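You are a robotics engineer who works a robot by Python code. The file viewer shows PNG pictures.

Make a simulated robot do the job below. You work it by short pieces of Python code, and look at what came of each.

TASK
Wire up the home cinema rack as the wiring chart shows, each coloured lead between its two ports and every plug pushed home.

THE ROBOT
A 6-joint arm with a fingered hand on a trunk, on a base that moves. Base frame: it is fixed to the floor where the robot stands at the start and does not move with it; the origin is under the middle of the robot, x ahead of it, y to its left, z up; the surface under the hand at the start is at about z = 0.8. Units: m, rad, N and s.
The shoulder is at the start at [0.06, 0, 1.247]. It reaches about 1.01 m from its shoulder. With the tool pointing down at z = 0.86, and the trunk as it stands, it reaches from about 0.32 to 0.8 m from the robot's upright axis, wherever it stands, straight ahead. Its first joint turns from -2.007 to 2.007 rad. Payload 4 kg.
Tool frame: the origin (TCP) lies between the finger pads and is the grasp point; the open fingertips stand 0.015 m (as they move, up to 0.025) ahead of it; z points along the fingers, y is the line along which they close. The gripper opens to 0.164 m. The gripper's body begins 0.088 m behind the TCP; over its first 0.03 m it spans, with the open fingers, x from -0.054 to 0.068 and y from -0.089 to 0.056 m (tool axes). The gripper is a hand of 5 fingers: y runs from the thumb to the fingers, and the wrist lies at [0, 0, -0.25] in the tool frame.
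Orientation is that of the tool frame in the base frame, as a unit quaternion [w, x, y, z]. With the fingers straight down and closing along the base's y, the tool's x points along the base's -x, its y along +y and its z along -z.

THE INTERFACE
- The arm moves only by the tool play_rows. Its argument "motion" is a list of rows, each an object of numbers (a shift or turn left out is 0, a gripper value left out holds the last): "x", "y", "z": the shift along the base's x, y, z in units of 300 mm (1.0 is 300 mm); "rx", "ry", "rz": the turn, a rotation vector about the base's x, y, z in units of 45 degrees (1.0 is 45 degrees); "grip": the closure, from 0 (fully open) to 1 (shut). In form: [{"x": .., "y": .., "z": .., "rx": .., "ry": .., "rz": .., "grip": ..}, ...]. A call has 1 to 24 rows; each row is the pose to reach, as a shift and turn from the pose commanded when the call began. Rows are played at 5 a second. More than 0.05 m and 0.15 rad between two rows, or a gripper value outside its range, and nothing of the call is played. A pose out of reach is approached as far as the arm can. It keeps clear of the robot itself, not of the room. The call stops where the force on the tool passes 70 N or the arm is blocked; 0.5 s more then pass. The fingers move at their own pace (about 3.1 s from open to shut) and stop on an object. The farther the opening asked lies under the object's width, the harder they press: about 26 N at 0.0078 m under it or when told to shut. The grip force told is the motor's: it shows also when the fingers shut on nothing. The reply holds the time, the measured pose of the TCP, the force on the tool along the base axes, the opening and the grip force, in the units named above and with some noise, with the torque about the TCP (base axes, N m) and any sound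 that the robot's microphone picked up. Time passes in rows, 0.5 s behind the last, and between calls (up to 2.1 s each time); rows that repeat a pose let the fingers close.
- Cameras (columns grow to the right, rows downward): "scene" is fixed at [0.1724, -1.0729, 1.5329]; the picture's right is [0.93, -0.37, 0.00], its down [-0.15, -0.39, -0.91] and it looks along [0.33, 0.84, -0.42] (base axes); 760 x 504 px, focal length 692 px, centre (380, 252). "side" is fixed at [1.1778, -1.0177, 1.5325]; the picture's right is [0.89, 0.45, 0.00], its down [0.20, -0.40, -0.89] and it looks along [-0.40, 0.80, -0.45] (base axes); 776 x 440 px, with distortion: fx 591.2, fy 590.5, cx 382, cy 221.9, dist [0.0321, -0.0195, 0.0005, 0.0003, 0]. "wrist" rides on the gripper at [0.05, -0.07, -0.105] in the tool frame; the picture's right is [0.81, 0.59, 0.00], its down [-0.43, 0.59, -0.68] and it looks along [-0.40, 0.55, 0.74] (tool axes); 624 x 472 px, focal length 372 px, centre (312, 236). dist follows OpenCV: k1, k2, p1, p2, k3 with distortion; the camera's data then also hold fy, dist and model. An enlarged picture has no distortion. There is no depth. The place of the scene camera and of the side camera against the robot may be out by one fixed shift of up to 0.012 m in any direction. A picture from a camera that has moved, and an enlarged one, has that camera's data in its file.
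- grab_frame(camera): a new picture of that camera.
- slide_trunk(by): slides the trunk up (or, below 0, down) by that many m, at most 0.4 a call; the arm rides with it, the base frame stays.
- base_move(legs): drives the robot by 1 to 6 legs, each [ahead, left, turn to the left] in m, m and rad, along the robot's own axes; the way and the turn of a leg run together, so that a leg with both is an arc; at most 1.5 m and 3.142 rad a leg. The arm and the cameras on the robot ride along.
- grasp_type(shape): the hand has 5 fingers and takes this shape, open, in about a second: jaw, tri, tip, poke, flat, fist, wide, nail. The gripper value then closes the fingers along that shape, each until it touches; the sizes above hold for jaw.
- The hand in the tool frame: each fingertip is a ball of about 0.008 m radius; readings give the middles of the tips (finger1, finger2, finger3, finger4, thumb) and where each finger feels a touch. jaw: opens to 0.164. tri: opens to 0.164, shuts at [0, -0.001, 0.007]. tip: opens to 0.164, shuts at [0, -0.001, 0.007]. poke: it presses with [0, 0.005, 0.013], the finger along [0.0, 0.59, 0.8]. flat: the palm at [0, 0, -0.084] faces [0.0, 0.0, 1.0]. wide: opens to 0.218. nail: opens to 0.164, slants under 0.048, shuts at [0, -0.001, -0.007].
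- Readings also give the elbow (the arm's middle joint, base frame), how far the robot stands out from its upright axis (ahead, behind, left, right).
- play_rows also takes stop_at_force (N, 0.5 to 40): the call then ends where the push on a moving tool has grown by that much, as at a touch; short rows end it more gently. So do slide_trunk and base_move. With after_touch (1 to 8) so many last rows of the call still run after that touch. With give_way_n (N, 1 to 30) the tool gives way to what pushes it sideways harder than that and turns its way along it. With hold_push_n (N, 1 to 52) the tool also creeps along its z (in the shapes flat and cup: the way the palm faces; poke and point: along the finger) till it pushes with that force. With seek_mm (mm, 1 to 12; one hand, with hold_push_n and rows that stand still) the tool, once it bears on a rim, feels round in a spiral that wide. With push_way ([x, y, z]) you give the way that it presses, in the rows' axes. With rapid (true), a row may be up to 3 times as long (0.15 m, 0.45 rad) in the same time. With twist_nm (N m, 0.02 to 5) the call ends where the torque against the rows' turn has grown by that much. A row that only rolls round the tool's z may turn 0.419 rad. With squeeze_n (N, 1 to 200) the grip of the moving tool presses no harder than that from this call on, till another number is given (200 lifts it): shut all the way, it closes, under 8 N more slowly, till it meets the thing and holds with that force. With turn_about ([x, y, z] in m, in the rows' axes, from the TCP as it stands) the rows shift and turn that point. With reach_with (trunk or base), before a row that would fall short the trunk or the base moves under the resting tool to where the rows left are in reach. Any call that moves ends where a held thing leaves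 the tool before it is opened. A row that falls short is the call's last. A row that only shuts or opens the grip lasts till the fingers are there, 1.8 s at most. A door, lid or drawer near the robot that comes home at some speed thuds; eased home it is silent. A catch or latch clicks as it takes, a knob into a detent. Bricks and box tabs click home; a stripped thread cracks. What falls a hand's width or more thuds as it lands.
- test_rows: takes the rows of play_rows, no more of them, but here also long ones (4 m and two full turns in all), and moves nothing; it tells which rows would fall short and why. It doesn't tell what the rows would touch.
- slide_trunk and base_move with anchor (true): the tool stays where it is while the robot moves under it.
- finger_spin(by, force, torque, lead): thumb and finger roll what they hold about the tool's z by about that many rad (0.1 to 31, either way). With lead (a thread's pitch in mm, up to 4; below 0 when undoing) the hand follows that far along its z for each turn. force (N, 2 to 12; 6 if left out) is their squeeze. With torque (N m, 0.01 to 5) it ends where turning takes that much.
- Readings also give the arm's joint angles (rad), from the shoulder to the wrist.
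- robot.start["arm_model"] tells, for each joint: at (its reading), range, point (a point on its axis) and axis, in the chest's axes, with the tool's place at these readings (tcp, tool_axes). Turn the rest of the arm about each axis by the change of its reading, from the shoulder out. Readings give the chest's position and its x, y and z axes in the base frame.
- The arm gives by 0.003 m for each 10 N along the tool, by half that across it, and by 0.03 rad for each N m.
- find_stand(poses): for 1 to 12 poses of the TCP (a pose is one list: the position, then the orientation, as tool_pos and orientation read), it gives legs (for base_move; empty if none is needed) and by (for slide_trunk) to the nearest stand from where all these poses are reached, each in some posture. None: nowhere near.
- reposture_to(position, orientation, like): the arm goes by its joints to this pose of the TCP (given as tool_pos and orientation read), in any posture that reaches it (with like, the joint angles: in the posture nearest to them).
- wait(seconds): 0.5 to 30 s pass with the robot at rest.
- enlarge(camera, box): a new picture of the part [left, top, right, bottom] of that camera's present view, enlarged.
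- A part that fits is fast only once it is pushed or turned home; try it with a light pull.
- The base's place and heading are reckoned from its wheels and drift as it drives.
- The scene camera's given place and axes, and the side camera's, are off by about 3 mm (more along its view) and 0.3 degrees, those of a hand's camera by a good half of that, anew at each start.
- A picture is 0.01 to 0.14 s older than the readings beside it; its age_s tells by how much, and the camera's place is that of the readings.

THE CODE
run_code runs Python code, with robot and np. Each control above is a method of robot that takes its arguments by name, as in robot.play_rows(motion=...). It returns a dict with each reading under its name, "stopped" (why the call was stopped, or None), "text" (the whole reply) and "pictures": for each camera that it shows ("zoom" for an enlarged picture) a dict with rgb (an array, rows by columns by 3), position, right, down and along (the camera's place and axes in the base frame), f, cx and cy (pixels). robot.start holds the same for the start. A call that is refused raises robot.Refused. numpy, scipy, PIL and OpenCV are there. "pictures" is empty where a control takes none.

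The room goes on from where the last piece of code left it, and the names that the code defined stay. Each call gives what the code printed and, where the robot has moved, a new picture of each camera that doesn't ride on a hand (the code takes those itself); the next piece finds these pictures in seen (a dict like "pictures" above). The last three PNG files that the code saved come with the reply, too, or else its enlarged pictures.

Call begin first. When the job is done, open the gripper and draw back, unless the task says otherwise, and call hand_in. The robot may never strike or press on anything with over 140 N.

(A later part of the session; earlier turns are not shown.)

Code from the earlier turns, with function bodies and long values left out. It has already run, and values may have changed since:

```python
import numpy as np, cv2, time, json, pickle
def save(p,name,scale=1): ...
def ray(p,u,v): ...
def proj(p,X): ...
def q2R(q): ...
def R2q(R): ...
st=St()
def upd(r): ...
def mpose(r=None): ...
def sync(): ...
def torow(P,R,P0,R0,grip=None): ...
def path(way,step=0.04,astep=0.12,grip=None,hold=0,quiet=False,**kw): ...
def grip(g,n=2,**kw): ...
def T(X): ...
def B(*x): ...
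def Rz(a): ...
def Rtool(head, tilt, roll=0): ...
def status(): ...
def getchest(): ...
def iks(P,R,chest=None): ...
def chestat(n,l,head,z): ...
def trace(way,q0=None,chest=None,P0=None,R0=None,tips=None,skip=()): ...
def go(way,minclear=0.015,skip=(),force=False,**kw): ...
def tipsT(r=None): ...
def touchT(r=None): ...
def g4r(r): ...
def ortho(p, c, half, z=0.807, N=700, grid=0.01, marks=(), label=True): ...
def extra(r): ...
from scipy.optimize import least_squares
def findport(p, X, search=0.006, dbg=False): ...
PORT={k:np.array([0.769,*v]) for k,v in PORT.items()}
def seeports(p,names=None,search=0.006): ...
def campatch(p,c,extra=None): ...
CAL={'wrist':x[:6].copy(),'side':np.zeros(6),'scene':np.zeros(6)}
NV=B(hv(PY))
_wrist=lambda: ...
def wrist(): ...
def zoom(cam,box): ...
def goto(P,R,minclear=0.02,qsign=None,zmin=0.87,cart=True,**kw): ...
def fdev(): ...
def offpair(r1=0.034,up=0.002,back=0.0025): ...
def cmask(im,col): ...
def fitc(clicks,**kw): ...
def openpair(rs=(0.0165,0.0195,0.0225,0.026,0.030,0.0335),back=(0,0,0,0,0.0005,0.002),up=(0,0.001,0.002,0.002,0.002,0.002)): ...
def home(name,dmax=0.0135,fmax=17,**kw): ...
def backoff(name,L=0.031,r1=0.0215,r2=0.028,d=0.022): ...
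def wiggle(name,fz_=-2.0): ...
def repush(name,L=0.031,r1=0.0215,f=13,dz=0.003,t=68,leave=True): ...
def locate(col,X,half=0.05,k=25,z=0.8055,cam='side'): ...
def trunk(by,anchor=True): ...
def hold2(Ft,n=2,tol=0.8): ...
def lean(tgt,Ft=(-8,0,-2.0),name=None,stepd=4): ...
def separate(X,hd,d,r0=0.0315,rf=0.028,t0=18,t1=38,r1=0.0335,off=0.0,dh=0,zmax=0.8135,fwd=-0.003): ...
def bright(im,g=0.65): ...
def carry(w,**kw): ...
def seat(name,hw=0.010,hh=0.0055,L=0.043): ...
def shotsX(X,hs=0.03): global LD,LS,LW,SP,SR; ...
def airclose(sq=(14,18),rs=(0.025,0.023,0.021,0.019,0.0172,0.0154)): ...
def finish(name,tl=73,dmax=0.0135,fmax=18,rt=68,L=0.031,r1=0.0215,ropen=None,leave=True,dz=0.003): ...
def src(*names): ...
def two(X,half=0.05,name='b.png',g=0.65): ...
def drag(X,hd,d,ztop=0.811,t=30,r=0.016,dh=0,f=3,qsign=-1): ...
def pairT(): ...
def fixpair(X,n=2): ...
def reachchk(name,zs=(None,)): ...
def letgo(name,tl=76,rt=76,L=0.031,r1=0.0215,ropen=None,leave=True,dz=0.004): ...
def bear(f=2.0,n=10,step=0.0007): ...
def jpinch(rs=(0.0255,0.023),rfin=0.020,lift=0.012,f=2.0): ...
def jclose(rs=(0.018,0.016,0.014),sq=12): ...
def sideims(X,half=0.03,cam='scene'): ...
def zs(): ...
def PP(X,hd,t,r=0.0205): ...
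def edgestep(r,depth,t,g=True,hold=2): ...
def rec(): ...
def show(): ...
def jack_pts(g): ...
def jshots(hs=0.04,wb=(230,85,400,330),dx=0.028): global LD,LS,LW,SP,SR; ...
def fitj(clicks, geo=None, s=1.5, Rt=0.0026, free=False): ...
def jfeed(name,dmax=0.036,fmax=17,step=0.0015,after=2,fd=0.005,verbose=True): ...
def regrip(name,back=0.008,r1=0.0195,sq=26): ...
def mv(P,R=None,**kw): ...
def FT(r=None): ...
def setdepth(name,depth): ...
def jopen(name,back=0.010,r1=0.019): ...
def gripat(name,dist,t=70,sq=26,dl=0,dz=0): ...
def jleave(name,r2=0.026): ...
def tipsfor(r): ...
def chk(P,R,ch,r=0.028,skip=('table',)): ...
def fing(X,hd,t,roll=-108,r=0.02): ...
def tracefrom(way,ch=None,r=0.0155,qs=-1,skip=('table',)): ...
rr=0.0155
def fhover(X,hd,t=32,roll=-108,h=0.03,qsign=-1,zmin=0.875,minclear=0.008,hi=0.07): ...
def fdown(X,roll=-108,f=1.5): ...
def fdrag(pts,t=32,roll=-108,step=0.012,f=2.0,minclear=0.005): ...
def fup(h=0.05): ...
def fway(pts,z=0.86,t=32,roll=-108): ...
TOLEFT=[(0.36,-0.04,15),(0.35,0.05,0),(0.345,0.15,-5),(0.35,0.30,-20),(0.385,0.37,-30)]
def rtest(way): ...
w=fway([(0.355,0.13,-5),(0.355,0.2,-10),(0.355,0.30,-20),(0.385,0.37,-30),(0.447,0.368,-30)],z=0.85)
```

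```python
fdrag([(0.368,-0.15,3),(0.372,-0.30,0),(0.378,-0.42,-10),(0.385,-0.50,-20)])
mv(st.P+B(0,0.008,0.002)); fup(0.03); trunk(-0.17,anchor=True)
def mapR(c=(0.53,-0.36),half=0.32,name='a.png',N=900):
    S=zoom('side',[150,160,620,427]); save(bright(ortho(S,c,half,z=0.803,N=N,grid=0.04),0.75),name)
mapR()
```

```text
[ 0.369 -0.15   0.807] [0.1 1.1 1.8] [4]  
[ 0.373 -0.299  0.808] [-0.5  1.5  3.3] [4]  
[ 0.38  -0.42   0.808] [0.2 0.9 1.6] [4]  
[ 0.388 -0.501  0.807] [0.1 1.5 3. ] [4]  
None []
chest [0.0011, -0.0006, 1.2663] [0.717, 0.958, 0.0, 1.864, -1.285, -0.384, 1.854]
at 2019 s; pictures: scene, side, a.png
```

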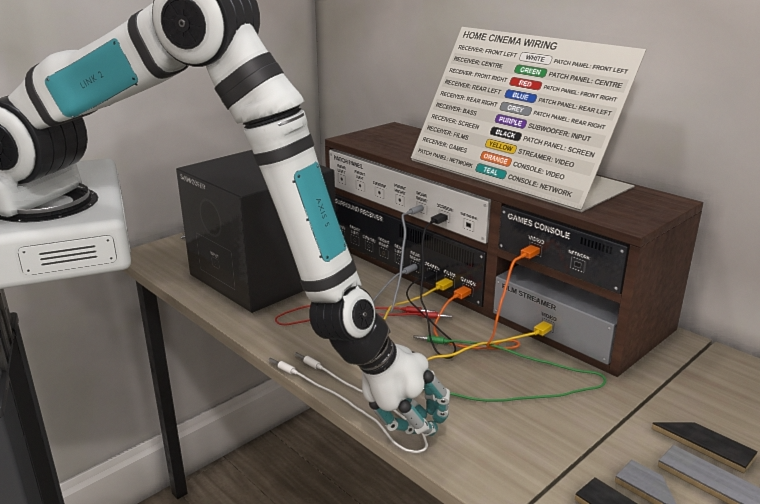

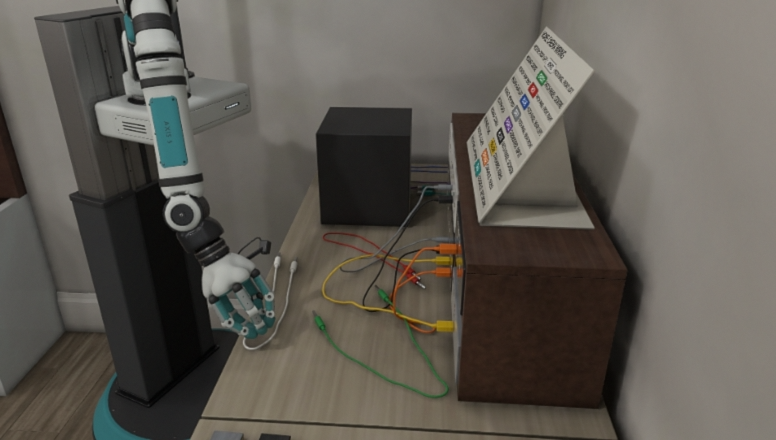

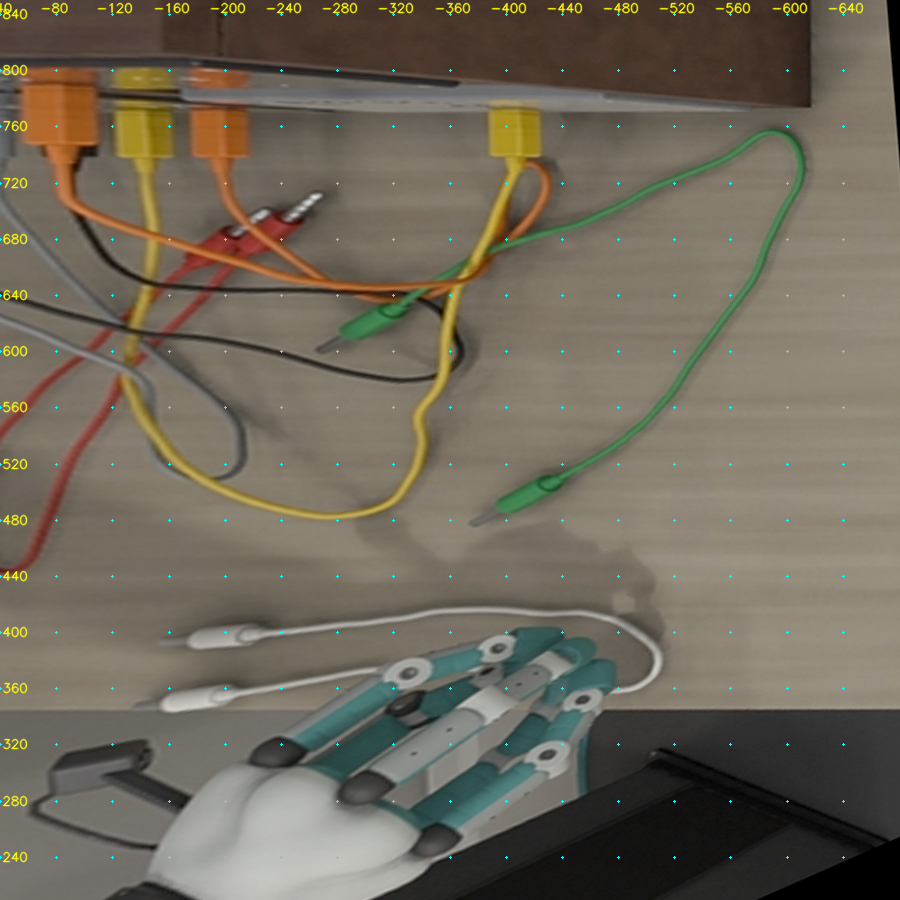

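```python
go(fway([(0.36,-0.40,0),(0.325,-0.20,10)],z=0.85),step=0.03,minclear=0.01)
go(fway([(0.325,-0.185,10)],z=0.809),step=0.01,hold=2,minclear=0.002,skip=('table',)); print(tipsT()[3])
r=path(fway([(0.353,-0.185,10)],z=0.8095),step=0.004,hold=2,quiet=True); print(FT(r).round(1),touchT())
mv(st.P+B(-0.005,0,0.002)); fup(0.04)
go(fway([(0.386,-0.485,-20)],z=0.85),step=0.03,hold=1,minclear=0.01); sync(); fdown((0.386,-0.485))
fdrag([(0.405,-0.55,-25),(0.45,-0.61,-30),(0.51,-0.64,-35),(0.585,-0.645,-35)]); mv(st.P+B(-0.005,0.003,0.002)); fup(0.06)
go(fway([(0.45,-0.50,-20)],z=0.98),step=0.03,hold=1,minclear=0.01)
mapR()
```

```text
[ 0.3242 -0.186   0.8102]
[ 0.4 -0.2 -0.2] {}
down [-0.6  0.2  1.8] [ 0.3875 -0.4873  0.8084] {4: [0.3874, -0.487, 0.7998]}
[ 0.404 -0.55   0.808] [0.2 0.8 2.9] [4]  
[ 0.451 -0.61   0.807] [-0.4  0.8  2.1] [4]  
Traceback (most recent call last):
  File "code256", line 6, in <module>
    fdrag([(0.405,-0.55,-25),(0.45,-0.61,-30),(0.51,-0.64,-35),(0.585,-0.645,-35)]); mv(st.P+B(-0.005,0.003,0.002)); fup(0.06)
    ~~~~~^^^^^^^^^^^^^^^^^^^^^^^^^^^^^^^^^^^^^^^^^^^^^^^^^^^^^^^^^^^^^^^^^^^^^^^^^^
  File "code250", line 14, in fdrag
    if tr['margin']<0.015 or any(v[0]<minclear for v in tr['clear'].values()): raise Exception('bad %s'%tr)
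                                                                               ^^^^^^^^^^^^^^^^^^^^^^^^^^^^
Exception: bad {'q': array([ 0.61,  1.33,  0.  ,  1.08, -2.35, -0.28,  3.29]), 'margin': -0.29, 'maxstep': 0.18, 'err': 0.0, 'clear': {}}
at 2046 s; pictures: scene, side
```

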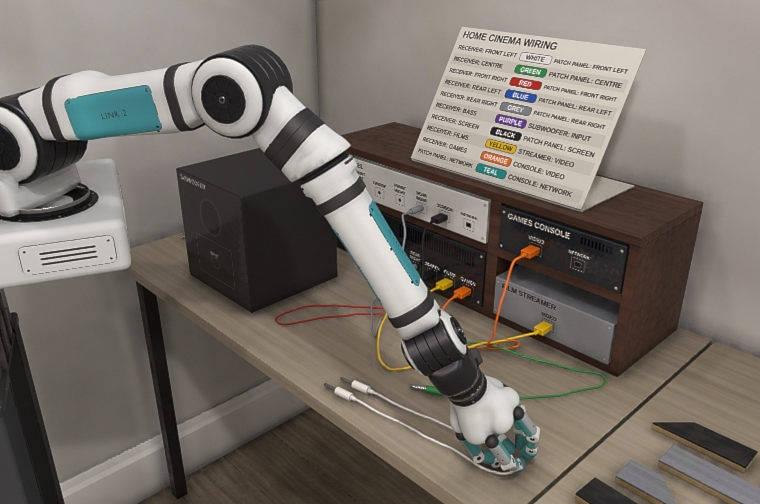

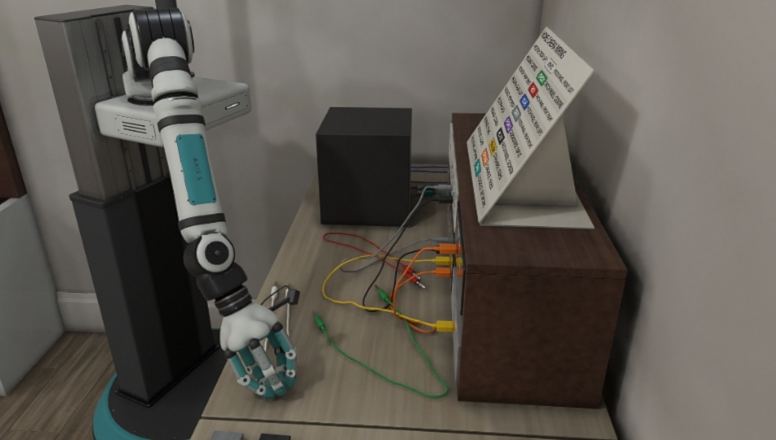

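```python
best=[]
for t in (32,37):
    for h in (-20,-5,10,25,40):
        tr=trace(fway([(0.451,-0.61,h),(0.51,-0.64,h),(0.575,-0.645,h)],z=0.808,t=t),skip=('table',)); best.append((tr['margin'],t,h,tr['err']))
print(sorted(best,reverse=True)[:5]); m,t,h,e=max(best)
if m>0.03:
    fdrag([(0.451,-0.61,h),(0.51,-0.64,h),(0.575,-0.645,h)],t=t)
mv(st.P+B(-0.005,0.003,0.002)); fup(0.06)
go(fway([(0.42,-0.40,-10)],z=1.0,t=40),step=0.03,hold=1,minclear=0.01)
mapR()
```

```text
[(0.25, 32, 25, 0.0596), (0.21, 37, 25, 0.0619), (0.13, 37, 10, 0.0314), (0.13, 32, 10, 0.0281), (0.03, 37, -5, 0.0)]
[ 0.451 -0.609  0.807] [-0.8 -0.4  2.2] [4]  
  OFF [-0.0307  0.0033 -0.0001] 0.006592663251058185
[ 0.482 -0.625  0.808] [-0.6  0.7  2.2] [4] off ['out of reach, approached as far as the arm can: row 4 (row 4: the arm is stretched; short by 0.008 m and 0.0 rad)']
  OFF [-0.0902 -0.0168  0.001 ] 0.006592663251058215
[ 0.486 -0.628  0.809] [-0.8 -0.3  1.4] [4] off ['out of reach, approached as far as the arm can: row 1 (row 1: the arm is stretched; short by 0.01 m and 0.0 rad)']
at 2060 s; pictures: scene, side, a.png
```

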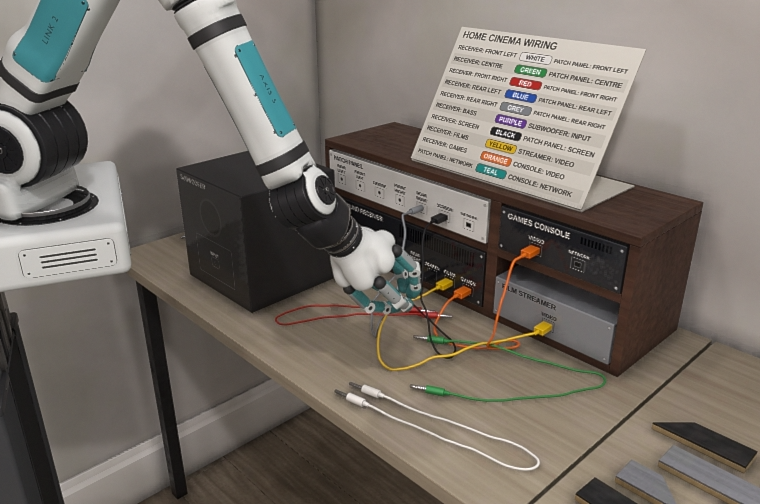

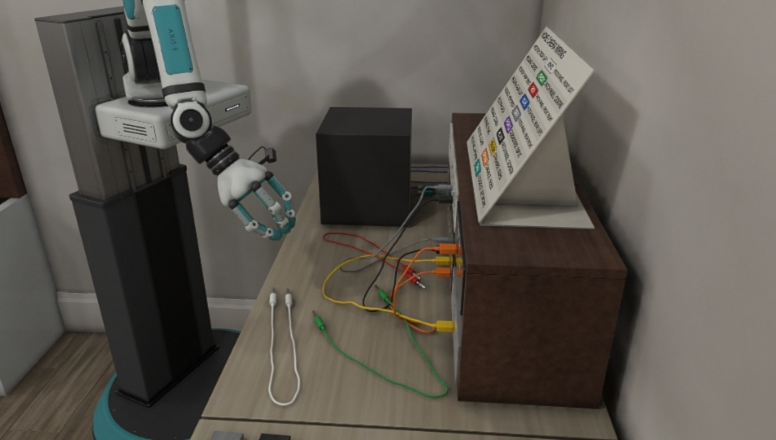

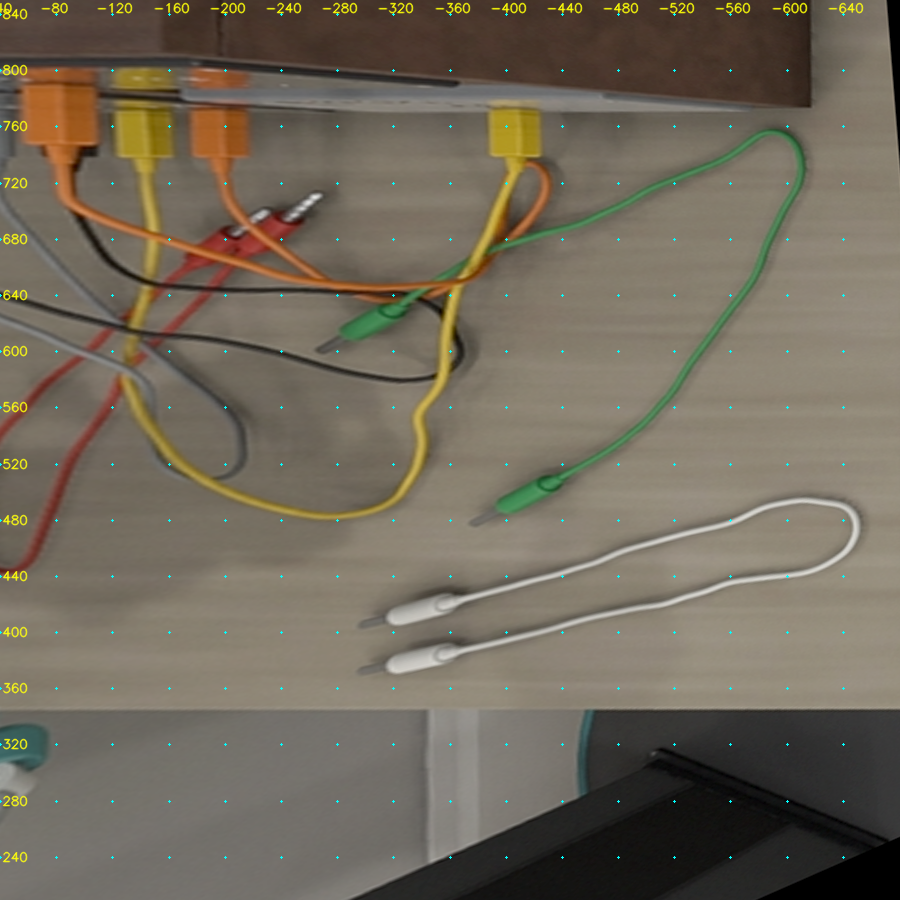

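```python
for nm,bs in (('S1',(0,0,-22)),('A',(0,0.2,0)),('B',(0.10,0.22,0))):
  for X in ((0.63,0.338),(0.70,0.333),(0.715,0.278),(0.77,0.278)):
    best=[]
    for z in (1.27,1.43):
      ch=chestat(bs[0],bs[1],bs[2],z)
      for roll in (-108,36):
        for hd_ in (-130,-100,-70,-45,-25):
            for t in (25,34):
                P,R=fing((X[0],X[1],0.808),hd_,t,roll,rr); c=chk(P,R,ch,rr)
                if c: best.append((min(c[0],0.03),min(c[2],0.5),z,roll,hd_,t,c[3],c[1]))
    best.sort(reverse=True); print(nm,X,best[:3])
```

```text
S1 (0.63, 0.338) [(0.016, 0.05, 1.27, 36, -70, 34, 1, 'sub:knuckle'), (0.015, 0.05, 1.27, -108, -70, 34, 1, 'sub:knuckle'), (0.014, 0.49, 1.27, -108, -45, 34, -1, 'sub:knuckle')]
S1 (0.7, 0.333) [(0.025, 0.23, 1.27, -108, -45, 25, -1, 'sub:fore'), (0.024, 0.35, 1.27, -108, -45, 34, -1, 'sub:knuckle'), (0.013, 0.5, 1.27, -108, -25, 34, -1, 'sub:knuckle')]
S1 (0.715, 0.278) [(-0.011, 0.48, 1.27, -108, -45, 34, -1, 'sub:knuckle'), (-0.016, 0.28, 1.27, -108, -45, 25, -1, 'sub:palm'), (-0.028, 0.5, 1.27, 36, -25, 25, 1, 'sub:fore')]
S1 (0.77, 0.278) [(-0.026, 0.5, 1.27, 36, -25, 34, 1, 'sub:fore'), (-0.026, 0.5, 1.27, -108, -25, 34, -1, 'sub:fore'), (-0.034, 0.5, 1.27, 36, -25, 25, 1, 'sub:fore')]
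A (0.63, 0.338) [(0.023, 0.26, 1.27, 36, -100, 34, 1, 'lwall:wrist'), (0.023, 0.26, 1.27, -108, -100, 34, 1, 'lwall:wrist'), (0.018, 0.5, 1.27, 36, -70, 34, 1, 'sub:knuckle')]
A (0.7, 0.333) [(0.026, 0.03, 1.27, -108, -100, 34, 1, 'sub:knuckle'), (0.025, 0.5, 1.43, -108, -45, 25, -1, 'sub:knuckle'), (0.025, 0.5, 1.27, -108, -45, 34, -1, 'sub:knuckle')]
A (0.715, 0.278) [(0.014, 0.09, 1.27, 36, -100, 34, 1, 'sub:knuckle'), (0.011, 0.09, 1.27, -108, -100, 34, 1, 'sub:knuckle'), (0.01, 0.21, 1.27, -108, -100, 25, 1, 'sub:knuckle')]
A (0.77, 0.278) [(0.03, 0.41, 1.27, -108, -70, 34, -1, 'rack:knuckle'), (0.025, 0.39, 1.43, -108, -45, 34, -1, 'sub:fore'), (0.024, 0.5, 1.27, -108, -45, 34, -1, 'sub:palm')]
B (0.63, 0.338) [(0.024, 0.5, 1.43, 36, -100, 34, 1, 'sub:knuckle'), (0.024, 0.5, 1.43, -108, -100, 34, 1, 'sub:knuckle'), (0.024, 0.31, 1.27, -108, -100, 34, -1, 'sub:knuckle')]
B (0.7, 0.333) [(0.03, 0.12, 1.27, 36, -130, 34, 1, 'sub:tip'), (0.03, 0.12, 1.27, -108, -130, 34, 1, 'sub:tip'), (0.029, 0.36, 1.27, 36, -100, 34, 1, 'sub:knuckle')]
B (0.715, 0.278) [(0.013, 0.39, 1.43, -108, -100, 34, 1, 'sub:knuckle'), (0.012, 0.41, 1.27, -108, -100, 34, 1, 'sub:knuckle'), (0.012, 0.39, 1.43, 36, -100, 34, 1, 'sub:knuckle')]
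B (0.77, 0.278) [(0.03, 0.5, 1.43, -108, -70, 34, -1, 'rack:knuckle'), (0.03, 0.5, 1.27, -108, -70, 34, -1, 'rack:knuckle'), (0.03, 0.48, 1.43, -108, -70, 25, -1, 'rack:knuckle')]
at 2060 s; pictures: none, as the robot has not moved
```

```python
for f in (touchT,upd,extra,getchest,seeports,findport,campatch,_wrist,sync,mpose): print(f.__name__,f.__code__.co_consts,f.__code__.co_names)
print(CAL.keys(), type(robot))
grip(0.0,2,squeeze_n=200)
goto(B(0.53,-0.10,1.0),Rtool(0,62,-36),qsign=-1,minclear=0.02,zmin=0.95,hold=3)
w=wrist(); save(bright(w['rgb']),'a.png')
```

```text
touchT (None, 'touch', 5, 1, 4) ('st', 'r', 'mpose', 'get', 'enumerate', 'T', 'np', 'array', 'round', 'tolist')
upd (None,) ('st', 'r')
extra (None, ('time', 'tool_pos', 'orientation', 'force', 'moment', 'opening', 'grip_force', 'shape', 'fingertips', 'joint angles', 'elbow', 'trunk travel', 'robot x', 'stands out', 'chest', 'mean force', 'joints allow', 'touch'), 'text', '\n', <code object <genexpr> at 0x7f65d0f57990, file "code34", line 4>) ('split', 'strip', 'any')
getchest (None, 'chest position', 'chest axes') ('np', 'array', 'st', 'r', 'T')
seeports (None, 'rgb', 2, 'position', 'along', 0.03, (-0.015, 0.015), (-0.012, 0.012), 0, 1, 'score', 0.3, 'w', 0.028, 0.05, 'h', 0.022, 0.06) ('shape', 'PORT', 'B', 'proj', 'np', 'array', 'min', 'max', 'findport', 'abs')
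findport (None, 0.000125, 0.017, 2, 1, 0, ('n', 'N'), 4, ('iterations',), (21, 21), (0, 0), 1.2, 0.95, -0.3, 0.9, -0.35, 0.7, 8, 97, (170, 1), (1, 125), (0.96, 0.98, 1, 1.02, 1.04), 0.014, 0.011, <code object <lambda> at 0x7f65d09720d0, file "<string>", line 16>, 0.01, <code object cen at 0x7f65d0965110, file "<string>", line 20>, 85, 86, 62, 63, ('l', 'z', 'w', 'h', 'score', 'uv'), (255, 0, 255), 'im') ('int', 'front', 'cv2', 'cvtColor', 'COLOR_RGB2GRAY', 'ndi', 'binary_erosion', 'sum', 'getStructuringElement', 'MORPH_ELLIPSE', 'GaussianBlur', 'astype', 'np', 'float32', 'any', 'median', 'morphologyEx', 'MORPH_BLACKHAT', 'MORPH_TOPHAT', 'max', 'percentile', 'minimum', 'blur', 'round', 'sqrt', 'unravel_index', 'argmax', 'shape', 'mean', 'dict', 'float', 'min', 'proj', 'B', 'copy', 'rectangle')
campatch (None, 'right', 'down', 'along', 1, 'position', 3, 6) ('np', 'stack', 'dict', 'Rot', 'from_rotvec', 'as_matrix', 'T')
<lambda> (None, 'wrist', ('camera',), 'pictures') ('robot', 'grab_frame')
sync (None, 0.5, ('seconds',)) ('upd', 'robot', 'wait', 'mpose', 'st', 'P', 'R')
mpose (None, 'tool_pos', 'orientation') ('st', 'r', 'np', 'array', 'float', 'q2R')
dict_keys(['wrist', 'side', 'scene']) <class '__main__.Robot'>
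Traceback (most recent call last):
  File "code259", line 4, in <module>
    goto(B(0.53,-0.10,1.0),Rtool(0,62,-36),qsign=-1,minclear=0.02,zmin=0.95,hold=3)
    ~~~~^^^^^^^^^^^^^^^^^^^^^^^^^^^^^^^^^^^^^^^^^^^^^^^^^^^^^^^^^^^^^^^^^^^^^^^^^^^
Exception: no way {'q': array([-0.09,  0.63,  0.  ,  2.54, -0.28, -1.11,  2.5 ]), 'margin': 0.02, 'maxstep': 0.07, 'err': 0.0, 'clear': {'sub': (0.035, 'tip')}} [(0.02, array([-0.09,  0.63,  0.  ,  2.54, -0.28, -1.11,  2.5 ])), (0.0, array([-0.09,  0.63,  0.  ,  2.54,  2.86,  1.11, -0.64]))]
at 2064 s; pictures: scene, side
```

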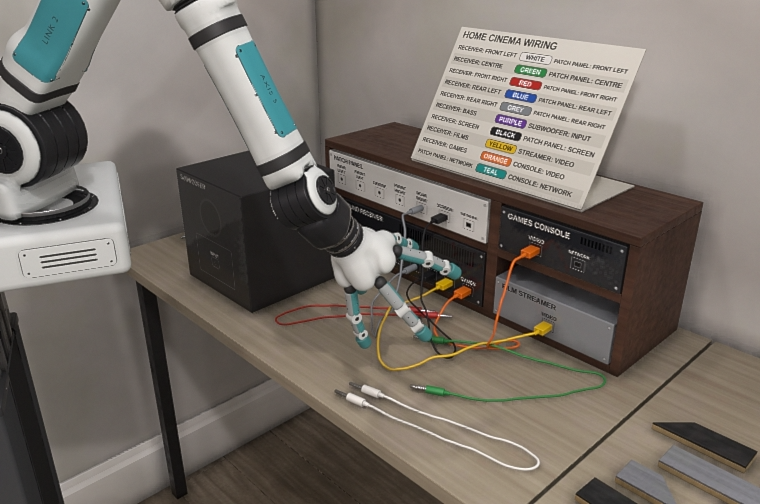

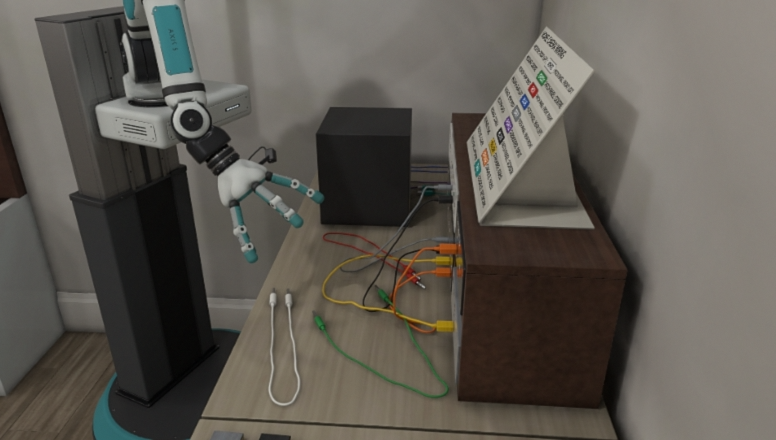

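```python
grip(g4r(rr),2)
def portview(name,t=60,dn=0.085,dz=0.005,qsign=-1):
    X=PORT[name]; R=Rtool(0,t,-72); P=B(X[0]-dn,X[1]-0.005,X[2]+dz)
    goto(P-NV*0.04+[0,0,0.02],R,qsign=qsign,minclear=0.012,zmin=0.98); go([(P,R)],step=0.02,hold=3,minclear=0.008); o=[]
    for i in range(2):
        w=wrist(); u,v=proj(w,B(X)); v=max(v,76); w=zoom('wrist',[u-99,v-75,u+99,v+75]); f=findport(w,X,0.016)
        d=ray(w,*f['uv']); d=d[1] if isinstance(d,tuple) else d; o.append(np.r_[w['position'],d,f['l']-X[1],f['z']-X[2],f['score'],f['w'],f['h']]); robot.wait(seconds=0.5)
    o=np.mean(o,0); print(name,'dl,dz',(o[6:8]*1000).round(2),'score',o[8].round(2),'size',(o[9:]*1000).round(2)); st.pv=w; return o
REF={}
for k in ('cNET','pNET','pFR'):
    REF[k]=portview(k); mv(st.P-NV*0.06+[0,0,0.03],step=0.03,hold=1)
save(st.pv['rgb'],'a.png')
```

```text
cNET dl,dz [ 0.74 -0.47] score 1.0 size [27.82 21.81]
pNET dl,dz [0.48 0.03] score 1.0 size [27.95 21.63]
pFR dl,dz [-0.66 -0.44] score 0.81 size [28.12 21.76]
at 2084 s; pictures: scene, side, a.png
```

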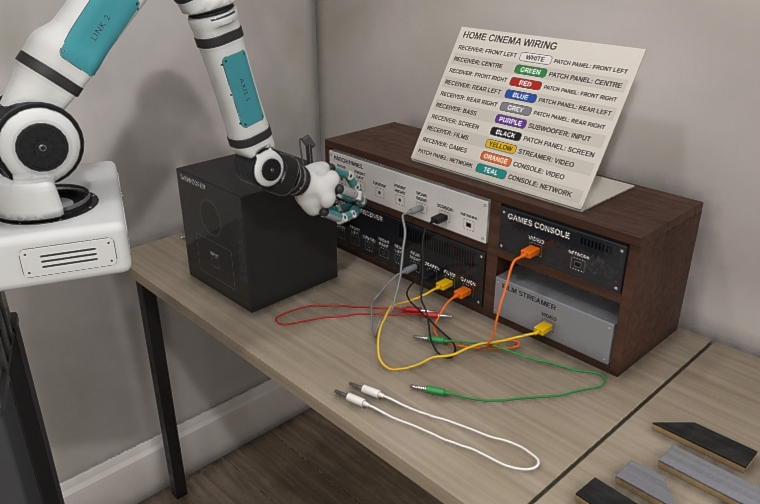

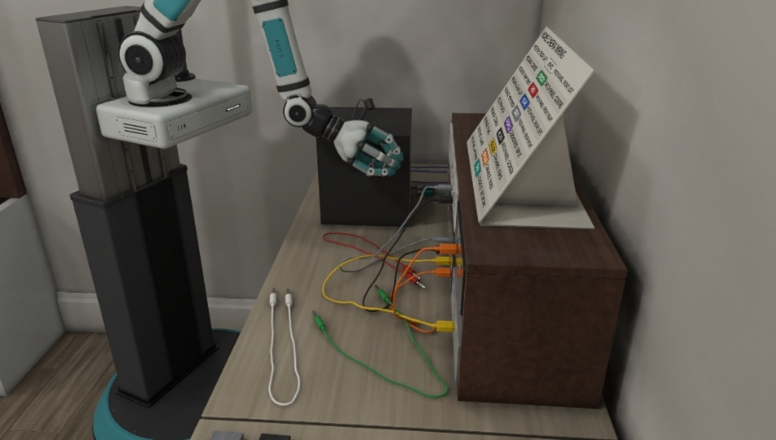

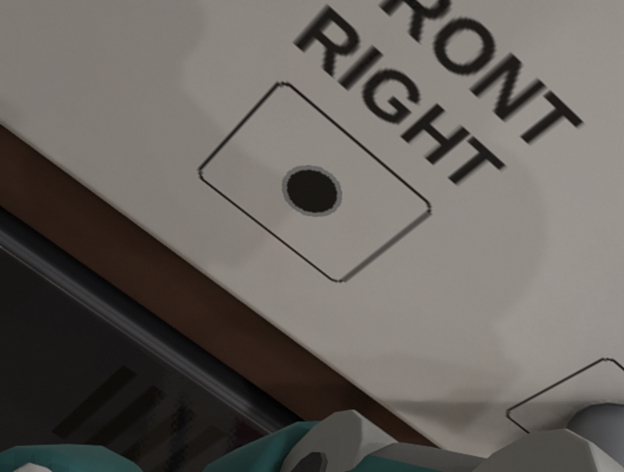

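```python
class ODO: th=0.0; d=np.zeros(3)
if 'RAW' not in globals():
    RAW={k:getattr(robot,k) for k in ('play_rows','test_rows','wait','grab_frame','enlarge','slide_trunk','base_move','grasp_type','reposture_to')}
def _fix(r,cam=None):
    Q=Rz(ODO.th); r=dict(r)
    if ODO.th==0 and not ODO.d.any(): return r
    for k in ('tool_pos','elbow','chest position'):
        if r.get(k) is not None: r[k]=(Q@np.array(r[k])+ODO.d).round(5).tolist()
    for k in ('force','mean force','moment'):
        if r.get(k) is not None: r[k]=(Q@np.array(r[k])).round(2).tolist()
    if r.get('orientation') is not None: r['orientation']=R2q(Q@q2R(r['orientation']))
    if r.get('chest axes') is not None: r['chest axes']=(np.array(r['chest axes'])@Q.T).tolist()
    if r.get('pictures'):
        r['pictures']=dict(r['pictures'])
        for k,p in r['pictures'].items():
            if k=='wrist' or (k=='zoom' and cam=='wrist'):
                p=dict(p); p['position']=Q@np.array(p['position'])+ODO.d
                for a in ('right','down','along'): p[a]=Q@np.array(p[a])
                r['pictures'][k]=p
    return r
def _rows(rows):
    Q=Rz(-ODO.th); o=[]
    for w in rows:
        w=dict(w)
        for ks in (('x','y','z'),('rx','ry','rz')):
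            if any(k in w for k in ks): w.update(zip(ks,map(float,Q@np.array([w.get(k,0.) for k in ks]))))
        o.append(w)
    return o
robot.play_rows=lambda motion,**kw: _fix(RAW['play_rows'](motion=_rows(motion),**kw))
robot.test_rows=lambda motion,**kw: RAW['test_rows'](motion=_rows(motion),**kw)
for k in ('wait','grab_frame','slide_trunk','base_move','grasp_type'): setattr(robot,k,(lambda k: lambda **kw: _fix(RAW[k](**kw)))(k))
robot.enlarge=lambda camera,box: _fix(RAW['enlarge'](camera=camera,box=box),camera)
robot.reposture_to=lambda position,orientation,**kw: _fix(RAW['reposture_to'](position=[float(x) for x in Rz(-ODO.th)@(np.array(position)-ODO.d)],orientation=R2q(Rz(-ODO.th)@q2R(orientation)),**kw))
def register(names,**kw):
    obs=[]
    for k in names:
        obs.append((k,portview(k,**kw))); mv(st.P-NV*0.06+[0,0,0.03],step=0.03,hold=1)
    c=np.mean([B(PORT[k]) for k in names],0)
    def res(x):
        Q=Rz(x[2]); o=[]
        for k,v in obs:
            Xo=B(PORT[k]+[0,v[6],v[7]]); p=Q@(v[:3]-c)+c+[x[0],x[1],0]; d=Q@(Xo-v[:3]); s=(PORT[k][0]-T(p)[0])/T(d)[0]; e=T(p+s*d)-PORT[k]
            o+=list((e[1:]-(REF[k][6:8] if k in REF else 0))/0.0004)
        return np.r_[o,x[2]/0.01]
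    f=least_squares(res,np.zeros(3),x_scale=[1e-3,1e-3,3e-3]); x=f.x; Q=Rz(x[2])
    ODO.d=Q@(ODO.d-c)+c+[x[0],x[1],0]; ODO.th+=x[2]; sync(); print('shift T',(T([x[0],x[1],0])*1000).round(1),'deg',np.degrees(x[2]).round(2),'res',f.fun.round(1))
def drive(n,l):
    x,y,h=st.r['robot x, y, heading']; cur=Rz(ODO.th)@np.array([x,y,0])+ODO.d; d=Rz(-h-ODO.th)@(B(n,l,0)-cur)
    r=upd(robot.base_move(legs=[[float(d[0]),float(d[1]),0.0]])); print(r['stopped'],extra(r),r['robot x, y, heading']); sync()
go([(B(0.52,-0.08,1.12),Rtool(0,45,-72)),(B(0.45,-0.10,1.2),Rtool(0,20,-72))],step=0.03,minclear=0.02,hold=2); status()
drive(0.08,0.19); status(); print(robot.play_rows)
```

```text
Traceback (most recent call last):
  File "code261", line 50, in <module>
    go([(B(0.52,-0.08,1.12),Rtool(0,45,-72)),(B(0.45,-0.10,1.2),Rtool(0,20,-72))],step=0.03,minclear=0.02,hold=2); status()
    ~~^^^^^^^^^^^^^^^^^^^^^^^^^^^^^^^^^^^^^^^^^^^^^^^^^^^^^^^^^^^^^^^^^^^^^^^^^^^^^^^^^^^^^^^^^^^^^^^^^^^^^^^^^^^
Exception: bad path {'q': array([-0.14, -0.25,  0.  ,  2.37, -3.01, -0.69,  4.7 ]), 'margin': -1.69, 'maxstep': 0.83, 'err': 0.0, 'clear': {'sub': (0.041, 'knuckle')}}
at 2084 s; pictures: none, as the robot has not moved
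```

```python
go([(B(0.57,-0.09,1.06),st.R)],step=0.03,minclear=0.02,hold=1); trunk(0.12,anchor=False); status()
drive(0.08,0.19); status(); print(robot.play_rows)
```

```text
None []
chest [0.0029, 0.0015, 1.3846] [-0.169, 0.414, 0.0, 2.503, -0.25, -0.827, 1.946]
T [ 0.5721 -0.0876  1.1788] q [-0.169, 0.866, 0.03, 0.469] F [0.2, -1.3, -0.4] open 0.0146 gf 0.0 J [-0.169, 0.414, 0.0, 2.503, -0.25, -0.827, 1.946] base [0.0003, -0.0001, 0.005] trunk [-0.913, 0.077]
None [] [0.0043, 0.2112, -0.001]
T [0.6533 0.1012 1.1797] q [-0.168, 0.866, 0.029, 0.47] F [0.3, -0.6, -0.6] open 0.0146 gf 0.0 J [-0.171, 0.412, 0.0, 2.505, -0.248, -0.827, 1.946] base [0.0044, 0.2113, -0.001] trunk [-0.912, 0.078]
<function <lambda> at 0x7f65cf10d8a0>
at 2091 s; pictures: scene, side
```

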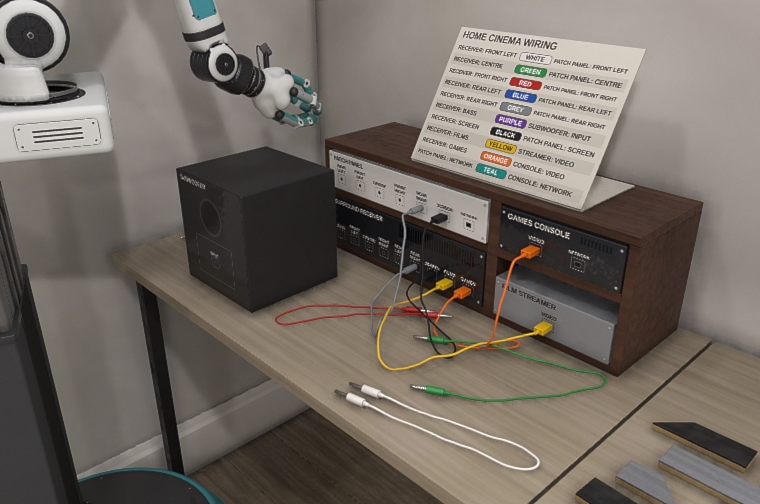

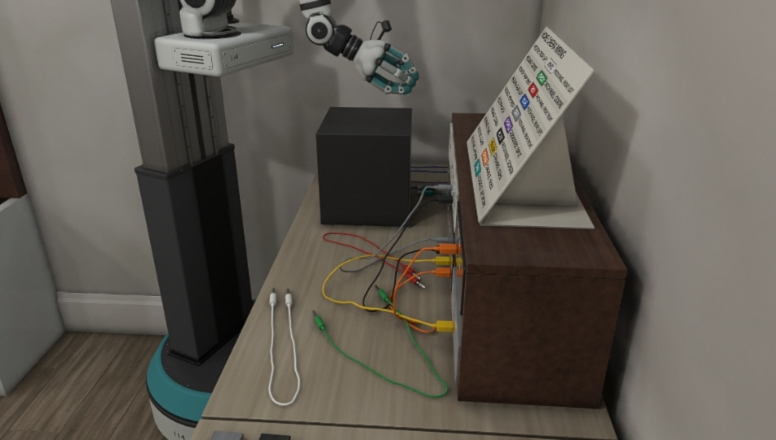

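```python
go([(B(0.64,0.10,1.135),Rtool(0,50,-72))],step=0.02,minclear=0.02,hold=3)
w=wrist()
for k in ('pRL','pFL','pC'):
    X=PORT[k]; u,v=proj(w,B(X)); 
    if 60<u<560 and 45<v<420:
        z=zoom('wrist',[u-59,v-45,u+59,v+45]); f=findport(z,X,0.016); print(k,u.round(),v.round(),round((f['l']-X[1])*1000,1),round((f['z']-X[2])*1000,1),round(f['score'],2),f['w'],f['h'])
save(bright(w['rgb']),'a.png')
P,R=fing((0.66,0.38,1.0),-45,32,-108,rr); print([(m,q.round(2).tolist()) for m,q in iks(P,R)])
w_=[(B(0.64,0.22,1.14),Rtool(-10,48,-80)),(B(0.64,0.38,1.12),Rtool(-25,40,-95)),(P,R)]; print(trace(w_))
```

```text
pRL 254.0 60.0 -0.7 -1.3 0.78 0.027966565569368503 0.02164971132724243
pFL 323.0 109.0 -0.8 -1.6 0.75 0.02771972763360234 0.02166129883292295
pC 382.0 151.0 11.6 2.7 0.07 0.029171414323815162 0.02349761389248497
[(0.75, [-0.99, 0.93, 0.0, 1.73, 2.11, -0.65, 0.4]), (0.26, [-0.99, 0.93, 0.0, 1.73, -1.03, 0.65, -2.74])]
{'q': array([-0.99,  0.93,  0.  ,  1.73,  2.11, -0.65,  0.4 ]), 'margin': 0.09, 'maxstep': 0.14, 'err': 0.0, 'clear': {'sub': (0.049, 'tip'), 'lwall': (0.026, 'wrist')}}
at 2092 s; pictures: scene, side, a.png
```

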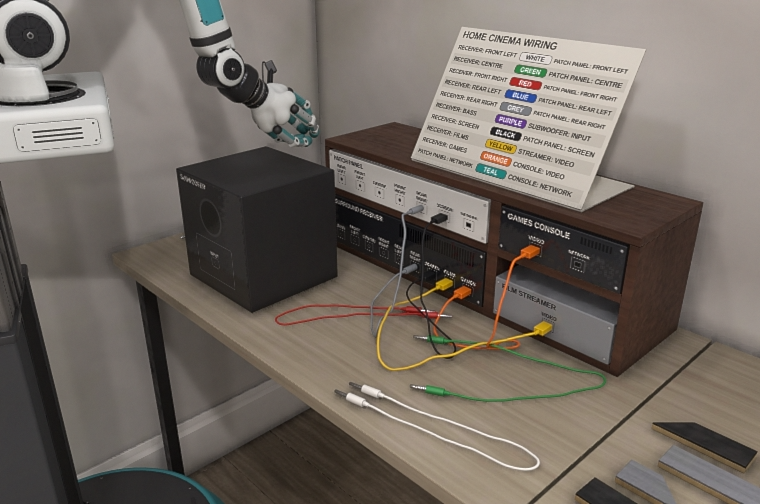

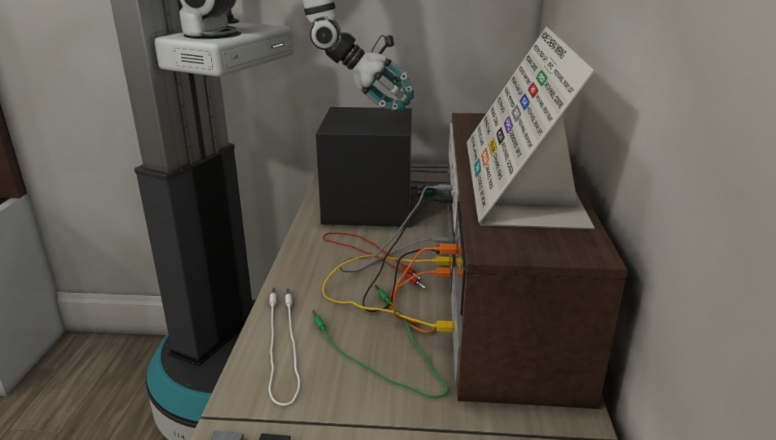

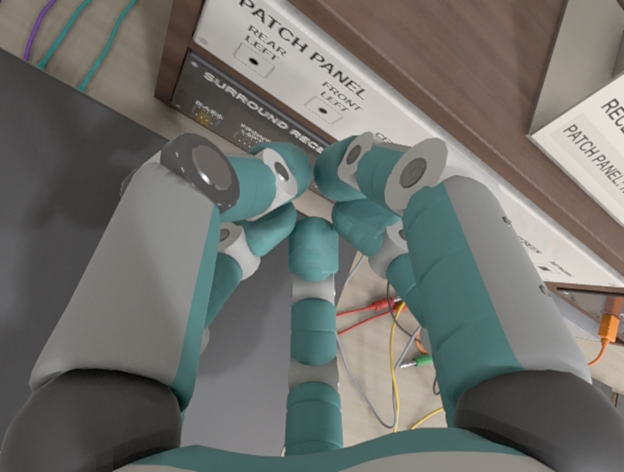

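```python
w_=[(B(0.64,0.22,1.14),Rtool(-10,48,-80)),(B(0.64,0.38,1.12),Rtool(-20,34,-95)),fing((0.68,0.385,0.98),-20,24,-108,rr)]
go(w_,step=0.03,minclear=0.02,hold=2); grip(0.35,2)
w=wrist(); save(np.hstack([bright(ortho(w,(0.70,0.36),0.2,z=0.804,N=700,grid=0.02),0.7),cv2.resize(bright(w['rgb']),(925,700))]),'a.png'); status()
```

```text
T [0.6913 0.3818 0.9925] q [0.029, 0.964, 0.169, 0.204] F [0.7, -0.5, -0.1] open 0.1056 gf 0.0 J [-0.881, 0.915, 0.0, 1.766, 2.07, -0.351, -0.038] base [0.0044, 0.2112, -0.001] trunk [-0.912, 0.078]
at 2098 s; pictures: scene, side, a.png
```

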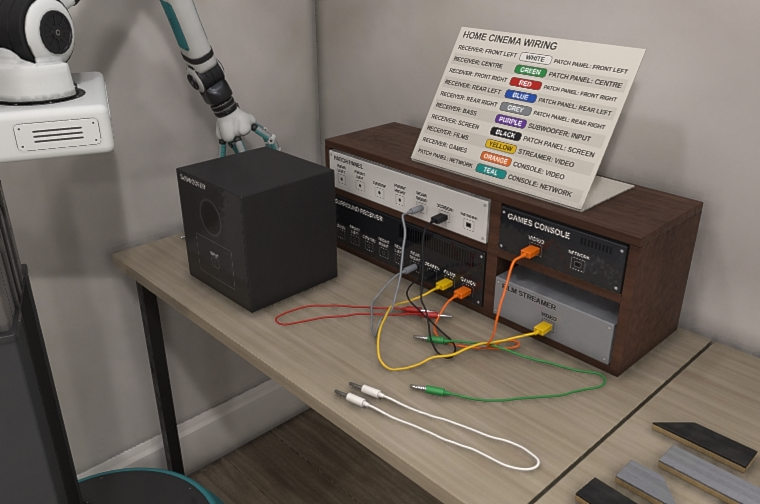

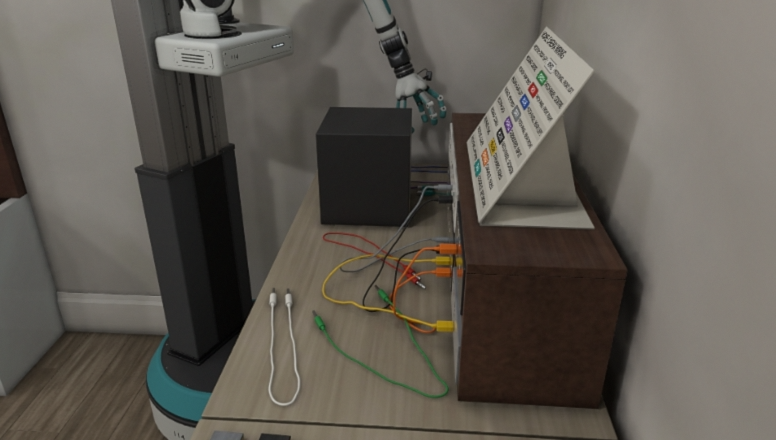

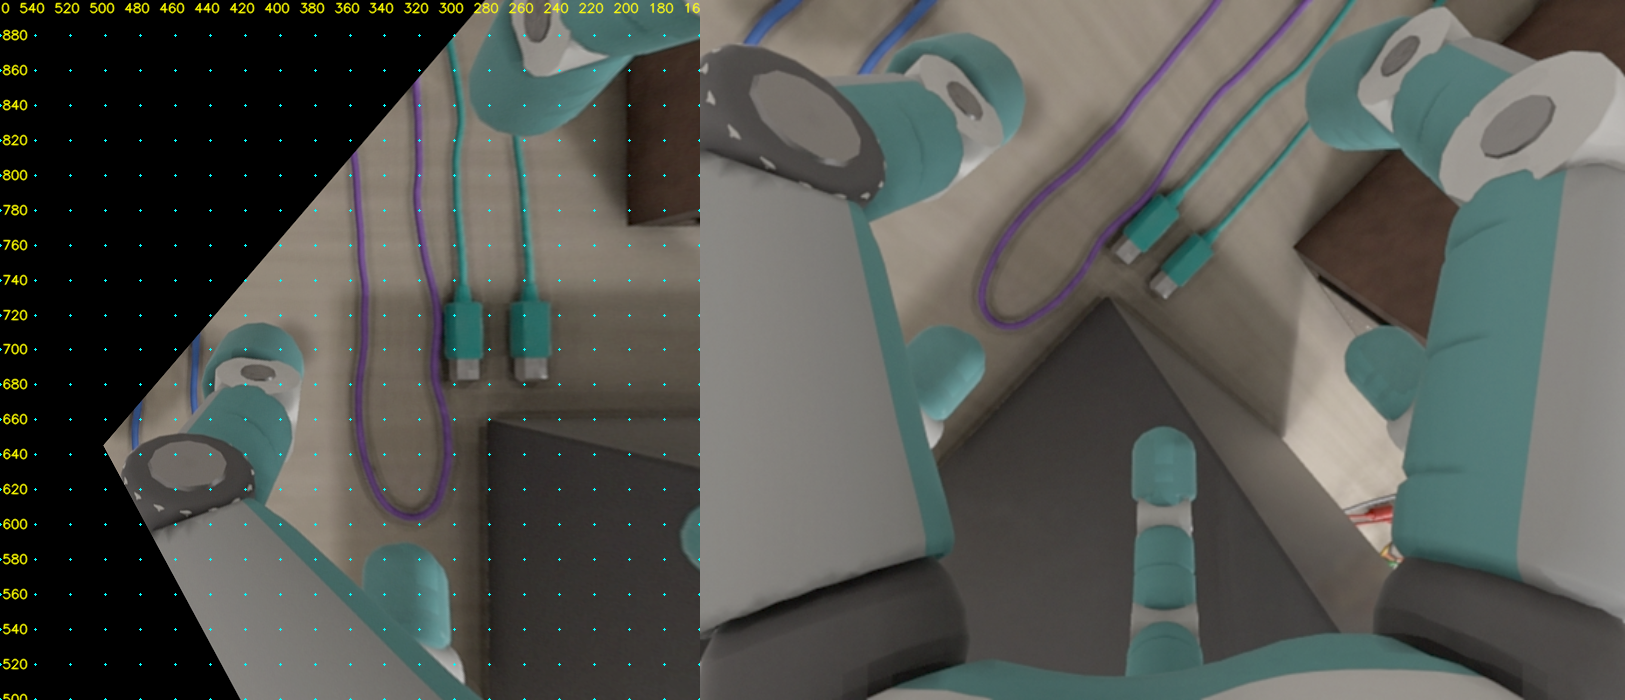

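```python
grip(g4r(rr),2)
w=fway([(0.70,0.345,-45)],z=0.90,t=32)+fway([(0.70,0.333,-45)],z=0.835,t=32); print(trace(w))
go(w,step=0.02,minclear=0.012,hold=2); sync(); fdown((0.70,0.333))
fdrag([(0.665,0.365,-40),(0.625,0.395,-30),(0.60,0.405,-25)]); mv(st.P+B(0.005,0,0.002)); fup(0.035)
w=fway([(0.72,0.33,-50),(0.748,0.277,-65)],z=0.845,t=32); print(trace(w),trace(w+fway([(0.748,0.277,-65),(0.735,0.345,-55)],z=0.808),skip=('table',)))
```

```text
{'q': array([-0.88,  1.35,  0.  ,  1.42,  1.89, -0.56,  0.54]), 'margin': 0.82, 'maxstep': 0.1, 'err': 0.0, 'clear': {'table': (0.028, 'tip'), 'sub': (0.026, 'knuckle')}}
down [-0.3  0.5  2. ] [0.6987 0.3322 0.8084] {4: [0.6985, 0.3321, 0.7998]}
[0.665 0.365 0.808] [-0.  -0.5  2.4] [4]  
[0.625 0.393 0.808] [ 0.9 -0.3  2.6] [4]  
[0.599 0.405 0.807] [ 0.4 -0.1  1.6] [4]  
{'q': array([-0.76,  1.43,  0.  ,  1.16,  2.24, -0.74,  0.37]), 'margin': 0.62, 'maxstep': 0.09, 'err': 0.0, 'clear': {'table': (0.035, 'tip'), 'sub': (0.017, 'knuckle'), 'rack': (0.044, 'knuckle'), 'lwall': (0.04, 'wrist')}} {'q': array([-0.87,  1.52,  0.  ,  1.08,  2.19, -0.7 ,  0.35]), 'margin': 0.62, 'maxstep': 0.09, 'err': 0.0, 'clear': {'sub': (0.017, 'knuckle'), 'rack': (0.044, 'knuckle'), 'lwall': (0.04, 'wrist')}}
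at 2119 s; pictures: scene, side
```

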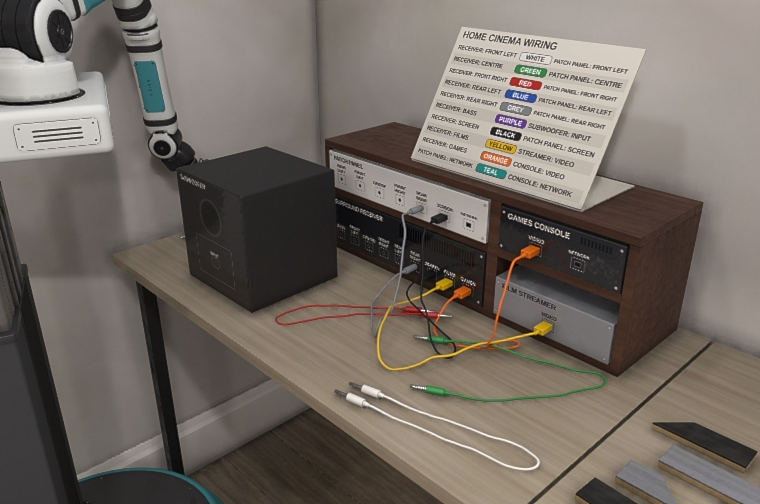

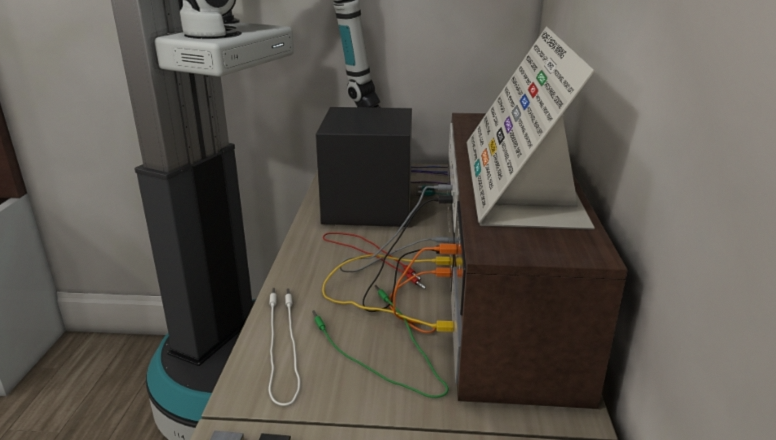

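```python
w=fway([(0.72,0.33,-50),(0.756,0.278,-65)],z=0.84,t=32)
go(w,step=0.02,minclear=0.012,hold=2); sync(); fdown((0.756,0.278))
fdrag([(0.742,0.295,-62),(0.732,0.32,-58),(0.722,0.342,-55)]); mv(st.P+B(0.003,-0.003,0.002)); fup(0.04)
go([fing((0.68,0.385,0.95),-20,24,-108,rr)],step=0.03,minclear=0.012,hold=2); grip(0.35,2)
def viewL(c=(0.70,0.36),half=0.2):
    w=wrist(); save(np.hstack([bright(ortho(w,c,half,z=0.806,N=700,grid=0.02),0.7),cv2.resize(bright(w['rgb']),(925,700))]),'a.png')
viewL()
```

```text
down [0.3 0.3 2.2] [0.7576 0.2786 0.808 ] {}
[0.742 0.294 0.808] [ 0.6 -0.5  2.4] [4]  
[0.73  0.318 0.808] [ 0.1 -1.4  3.2] [4]  
[0.724 0.345 0.807] [ 0.5 -1.2  3.1] [4]
at 2143 s; pictures: scene, side, a.png
```

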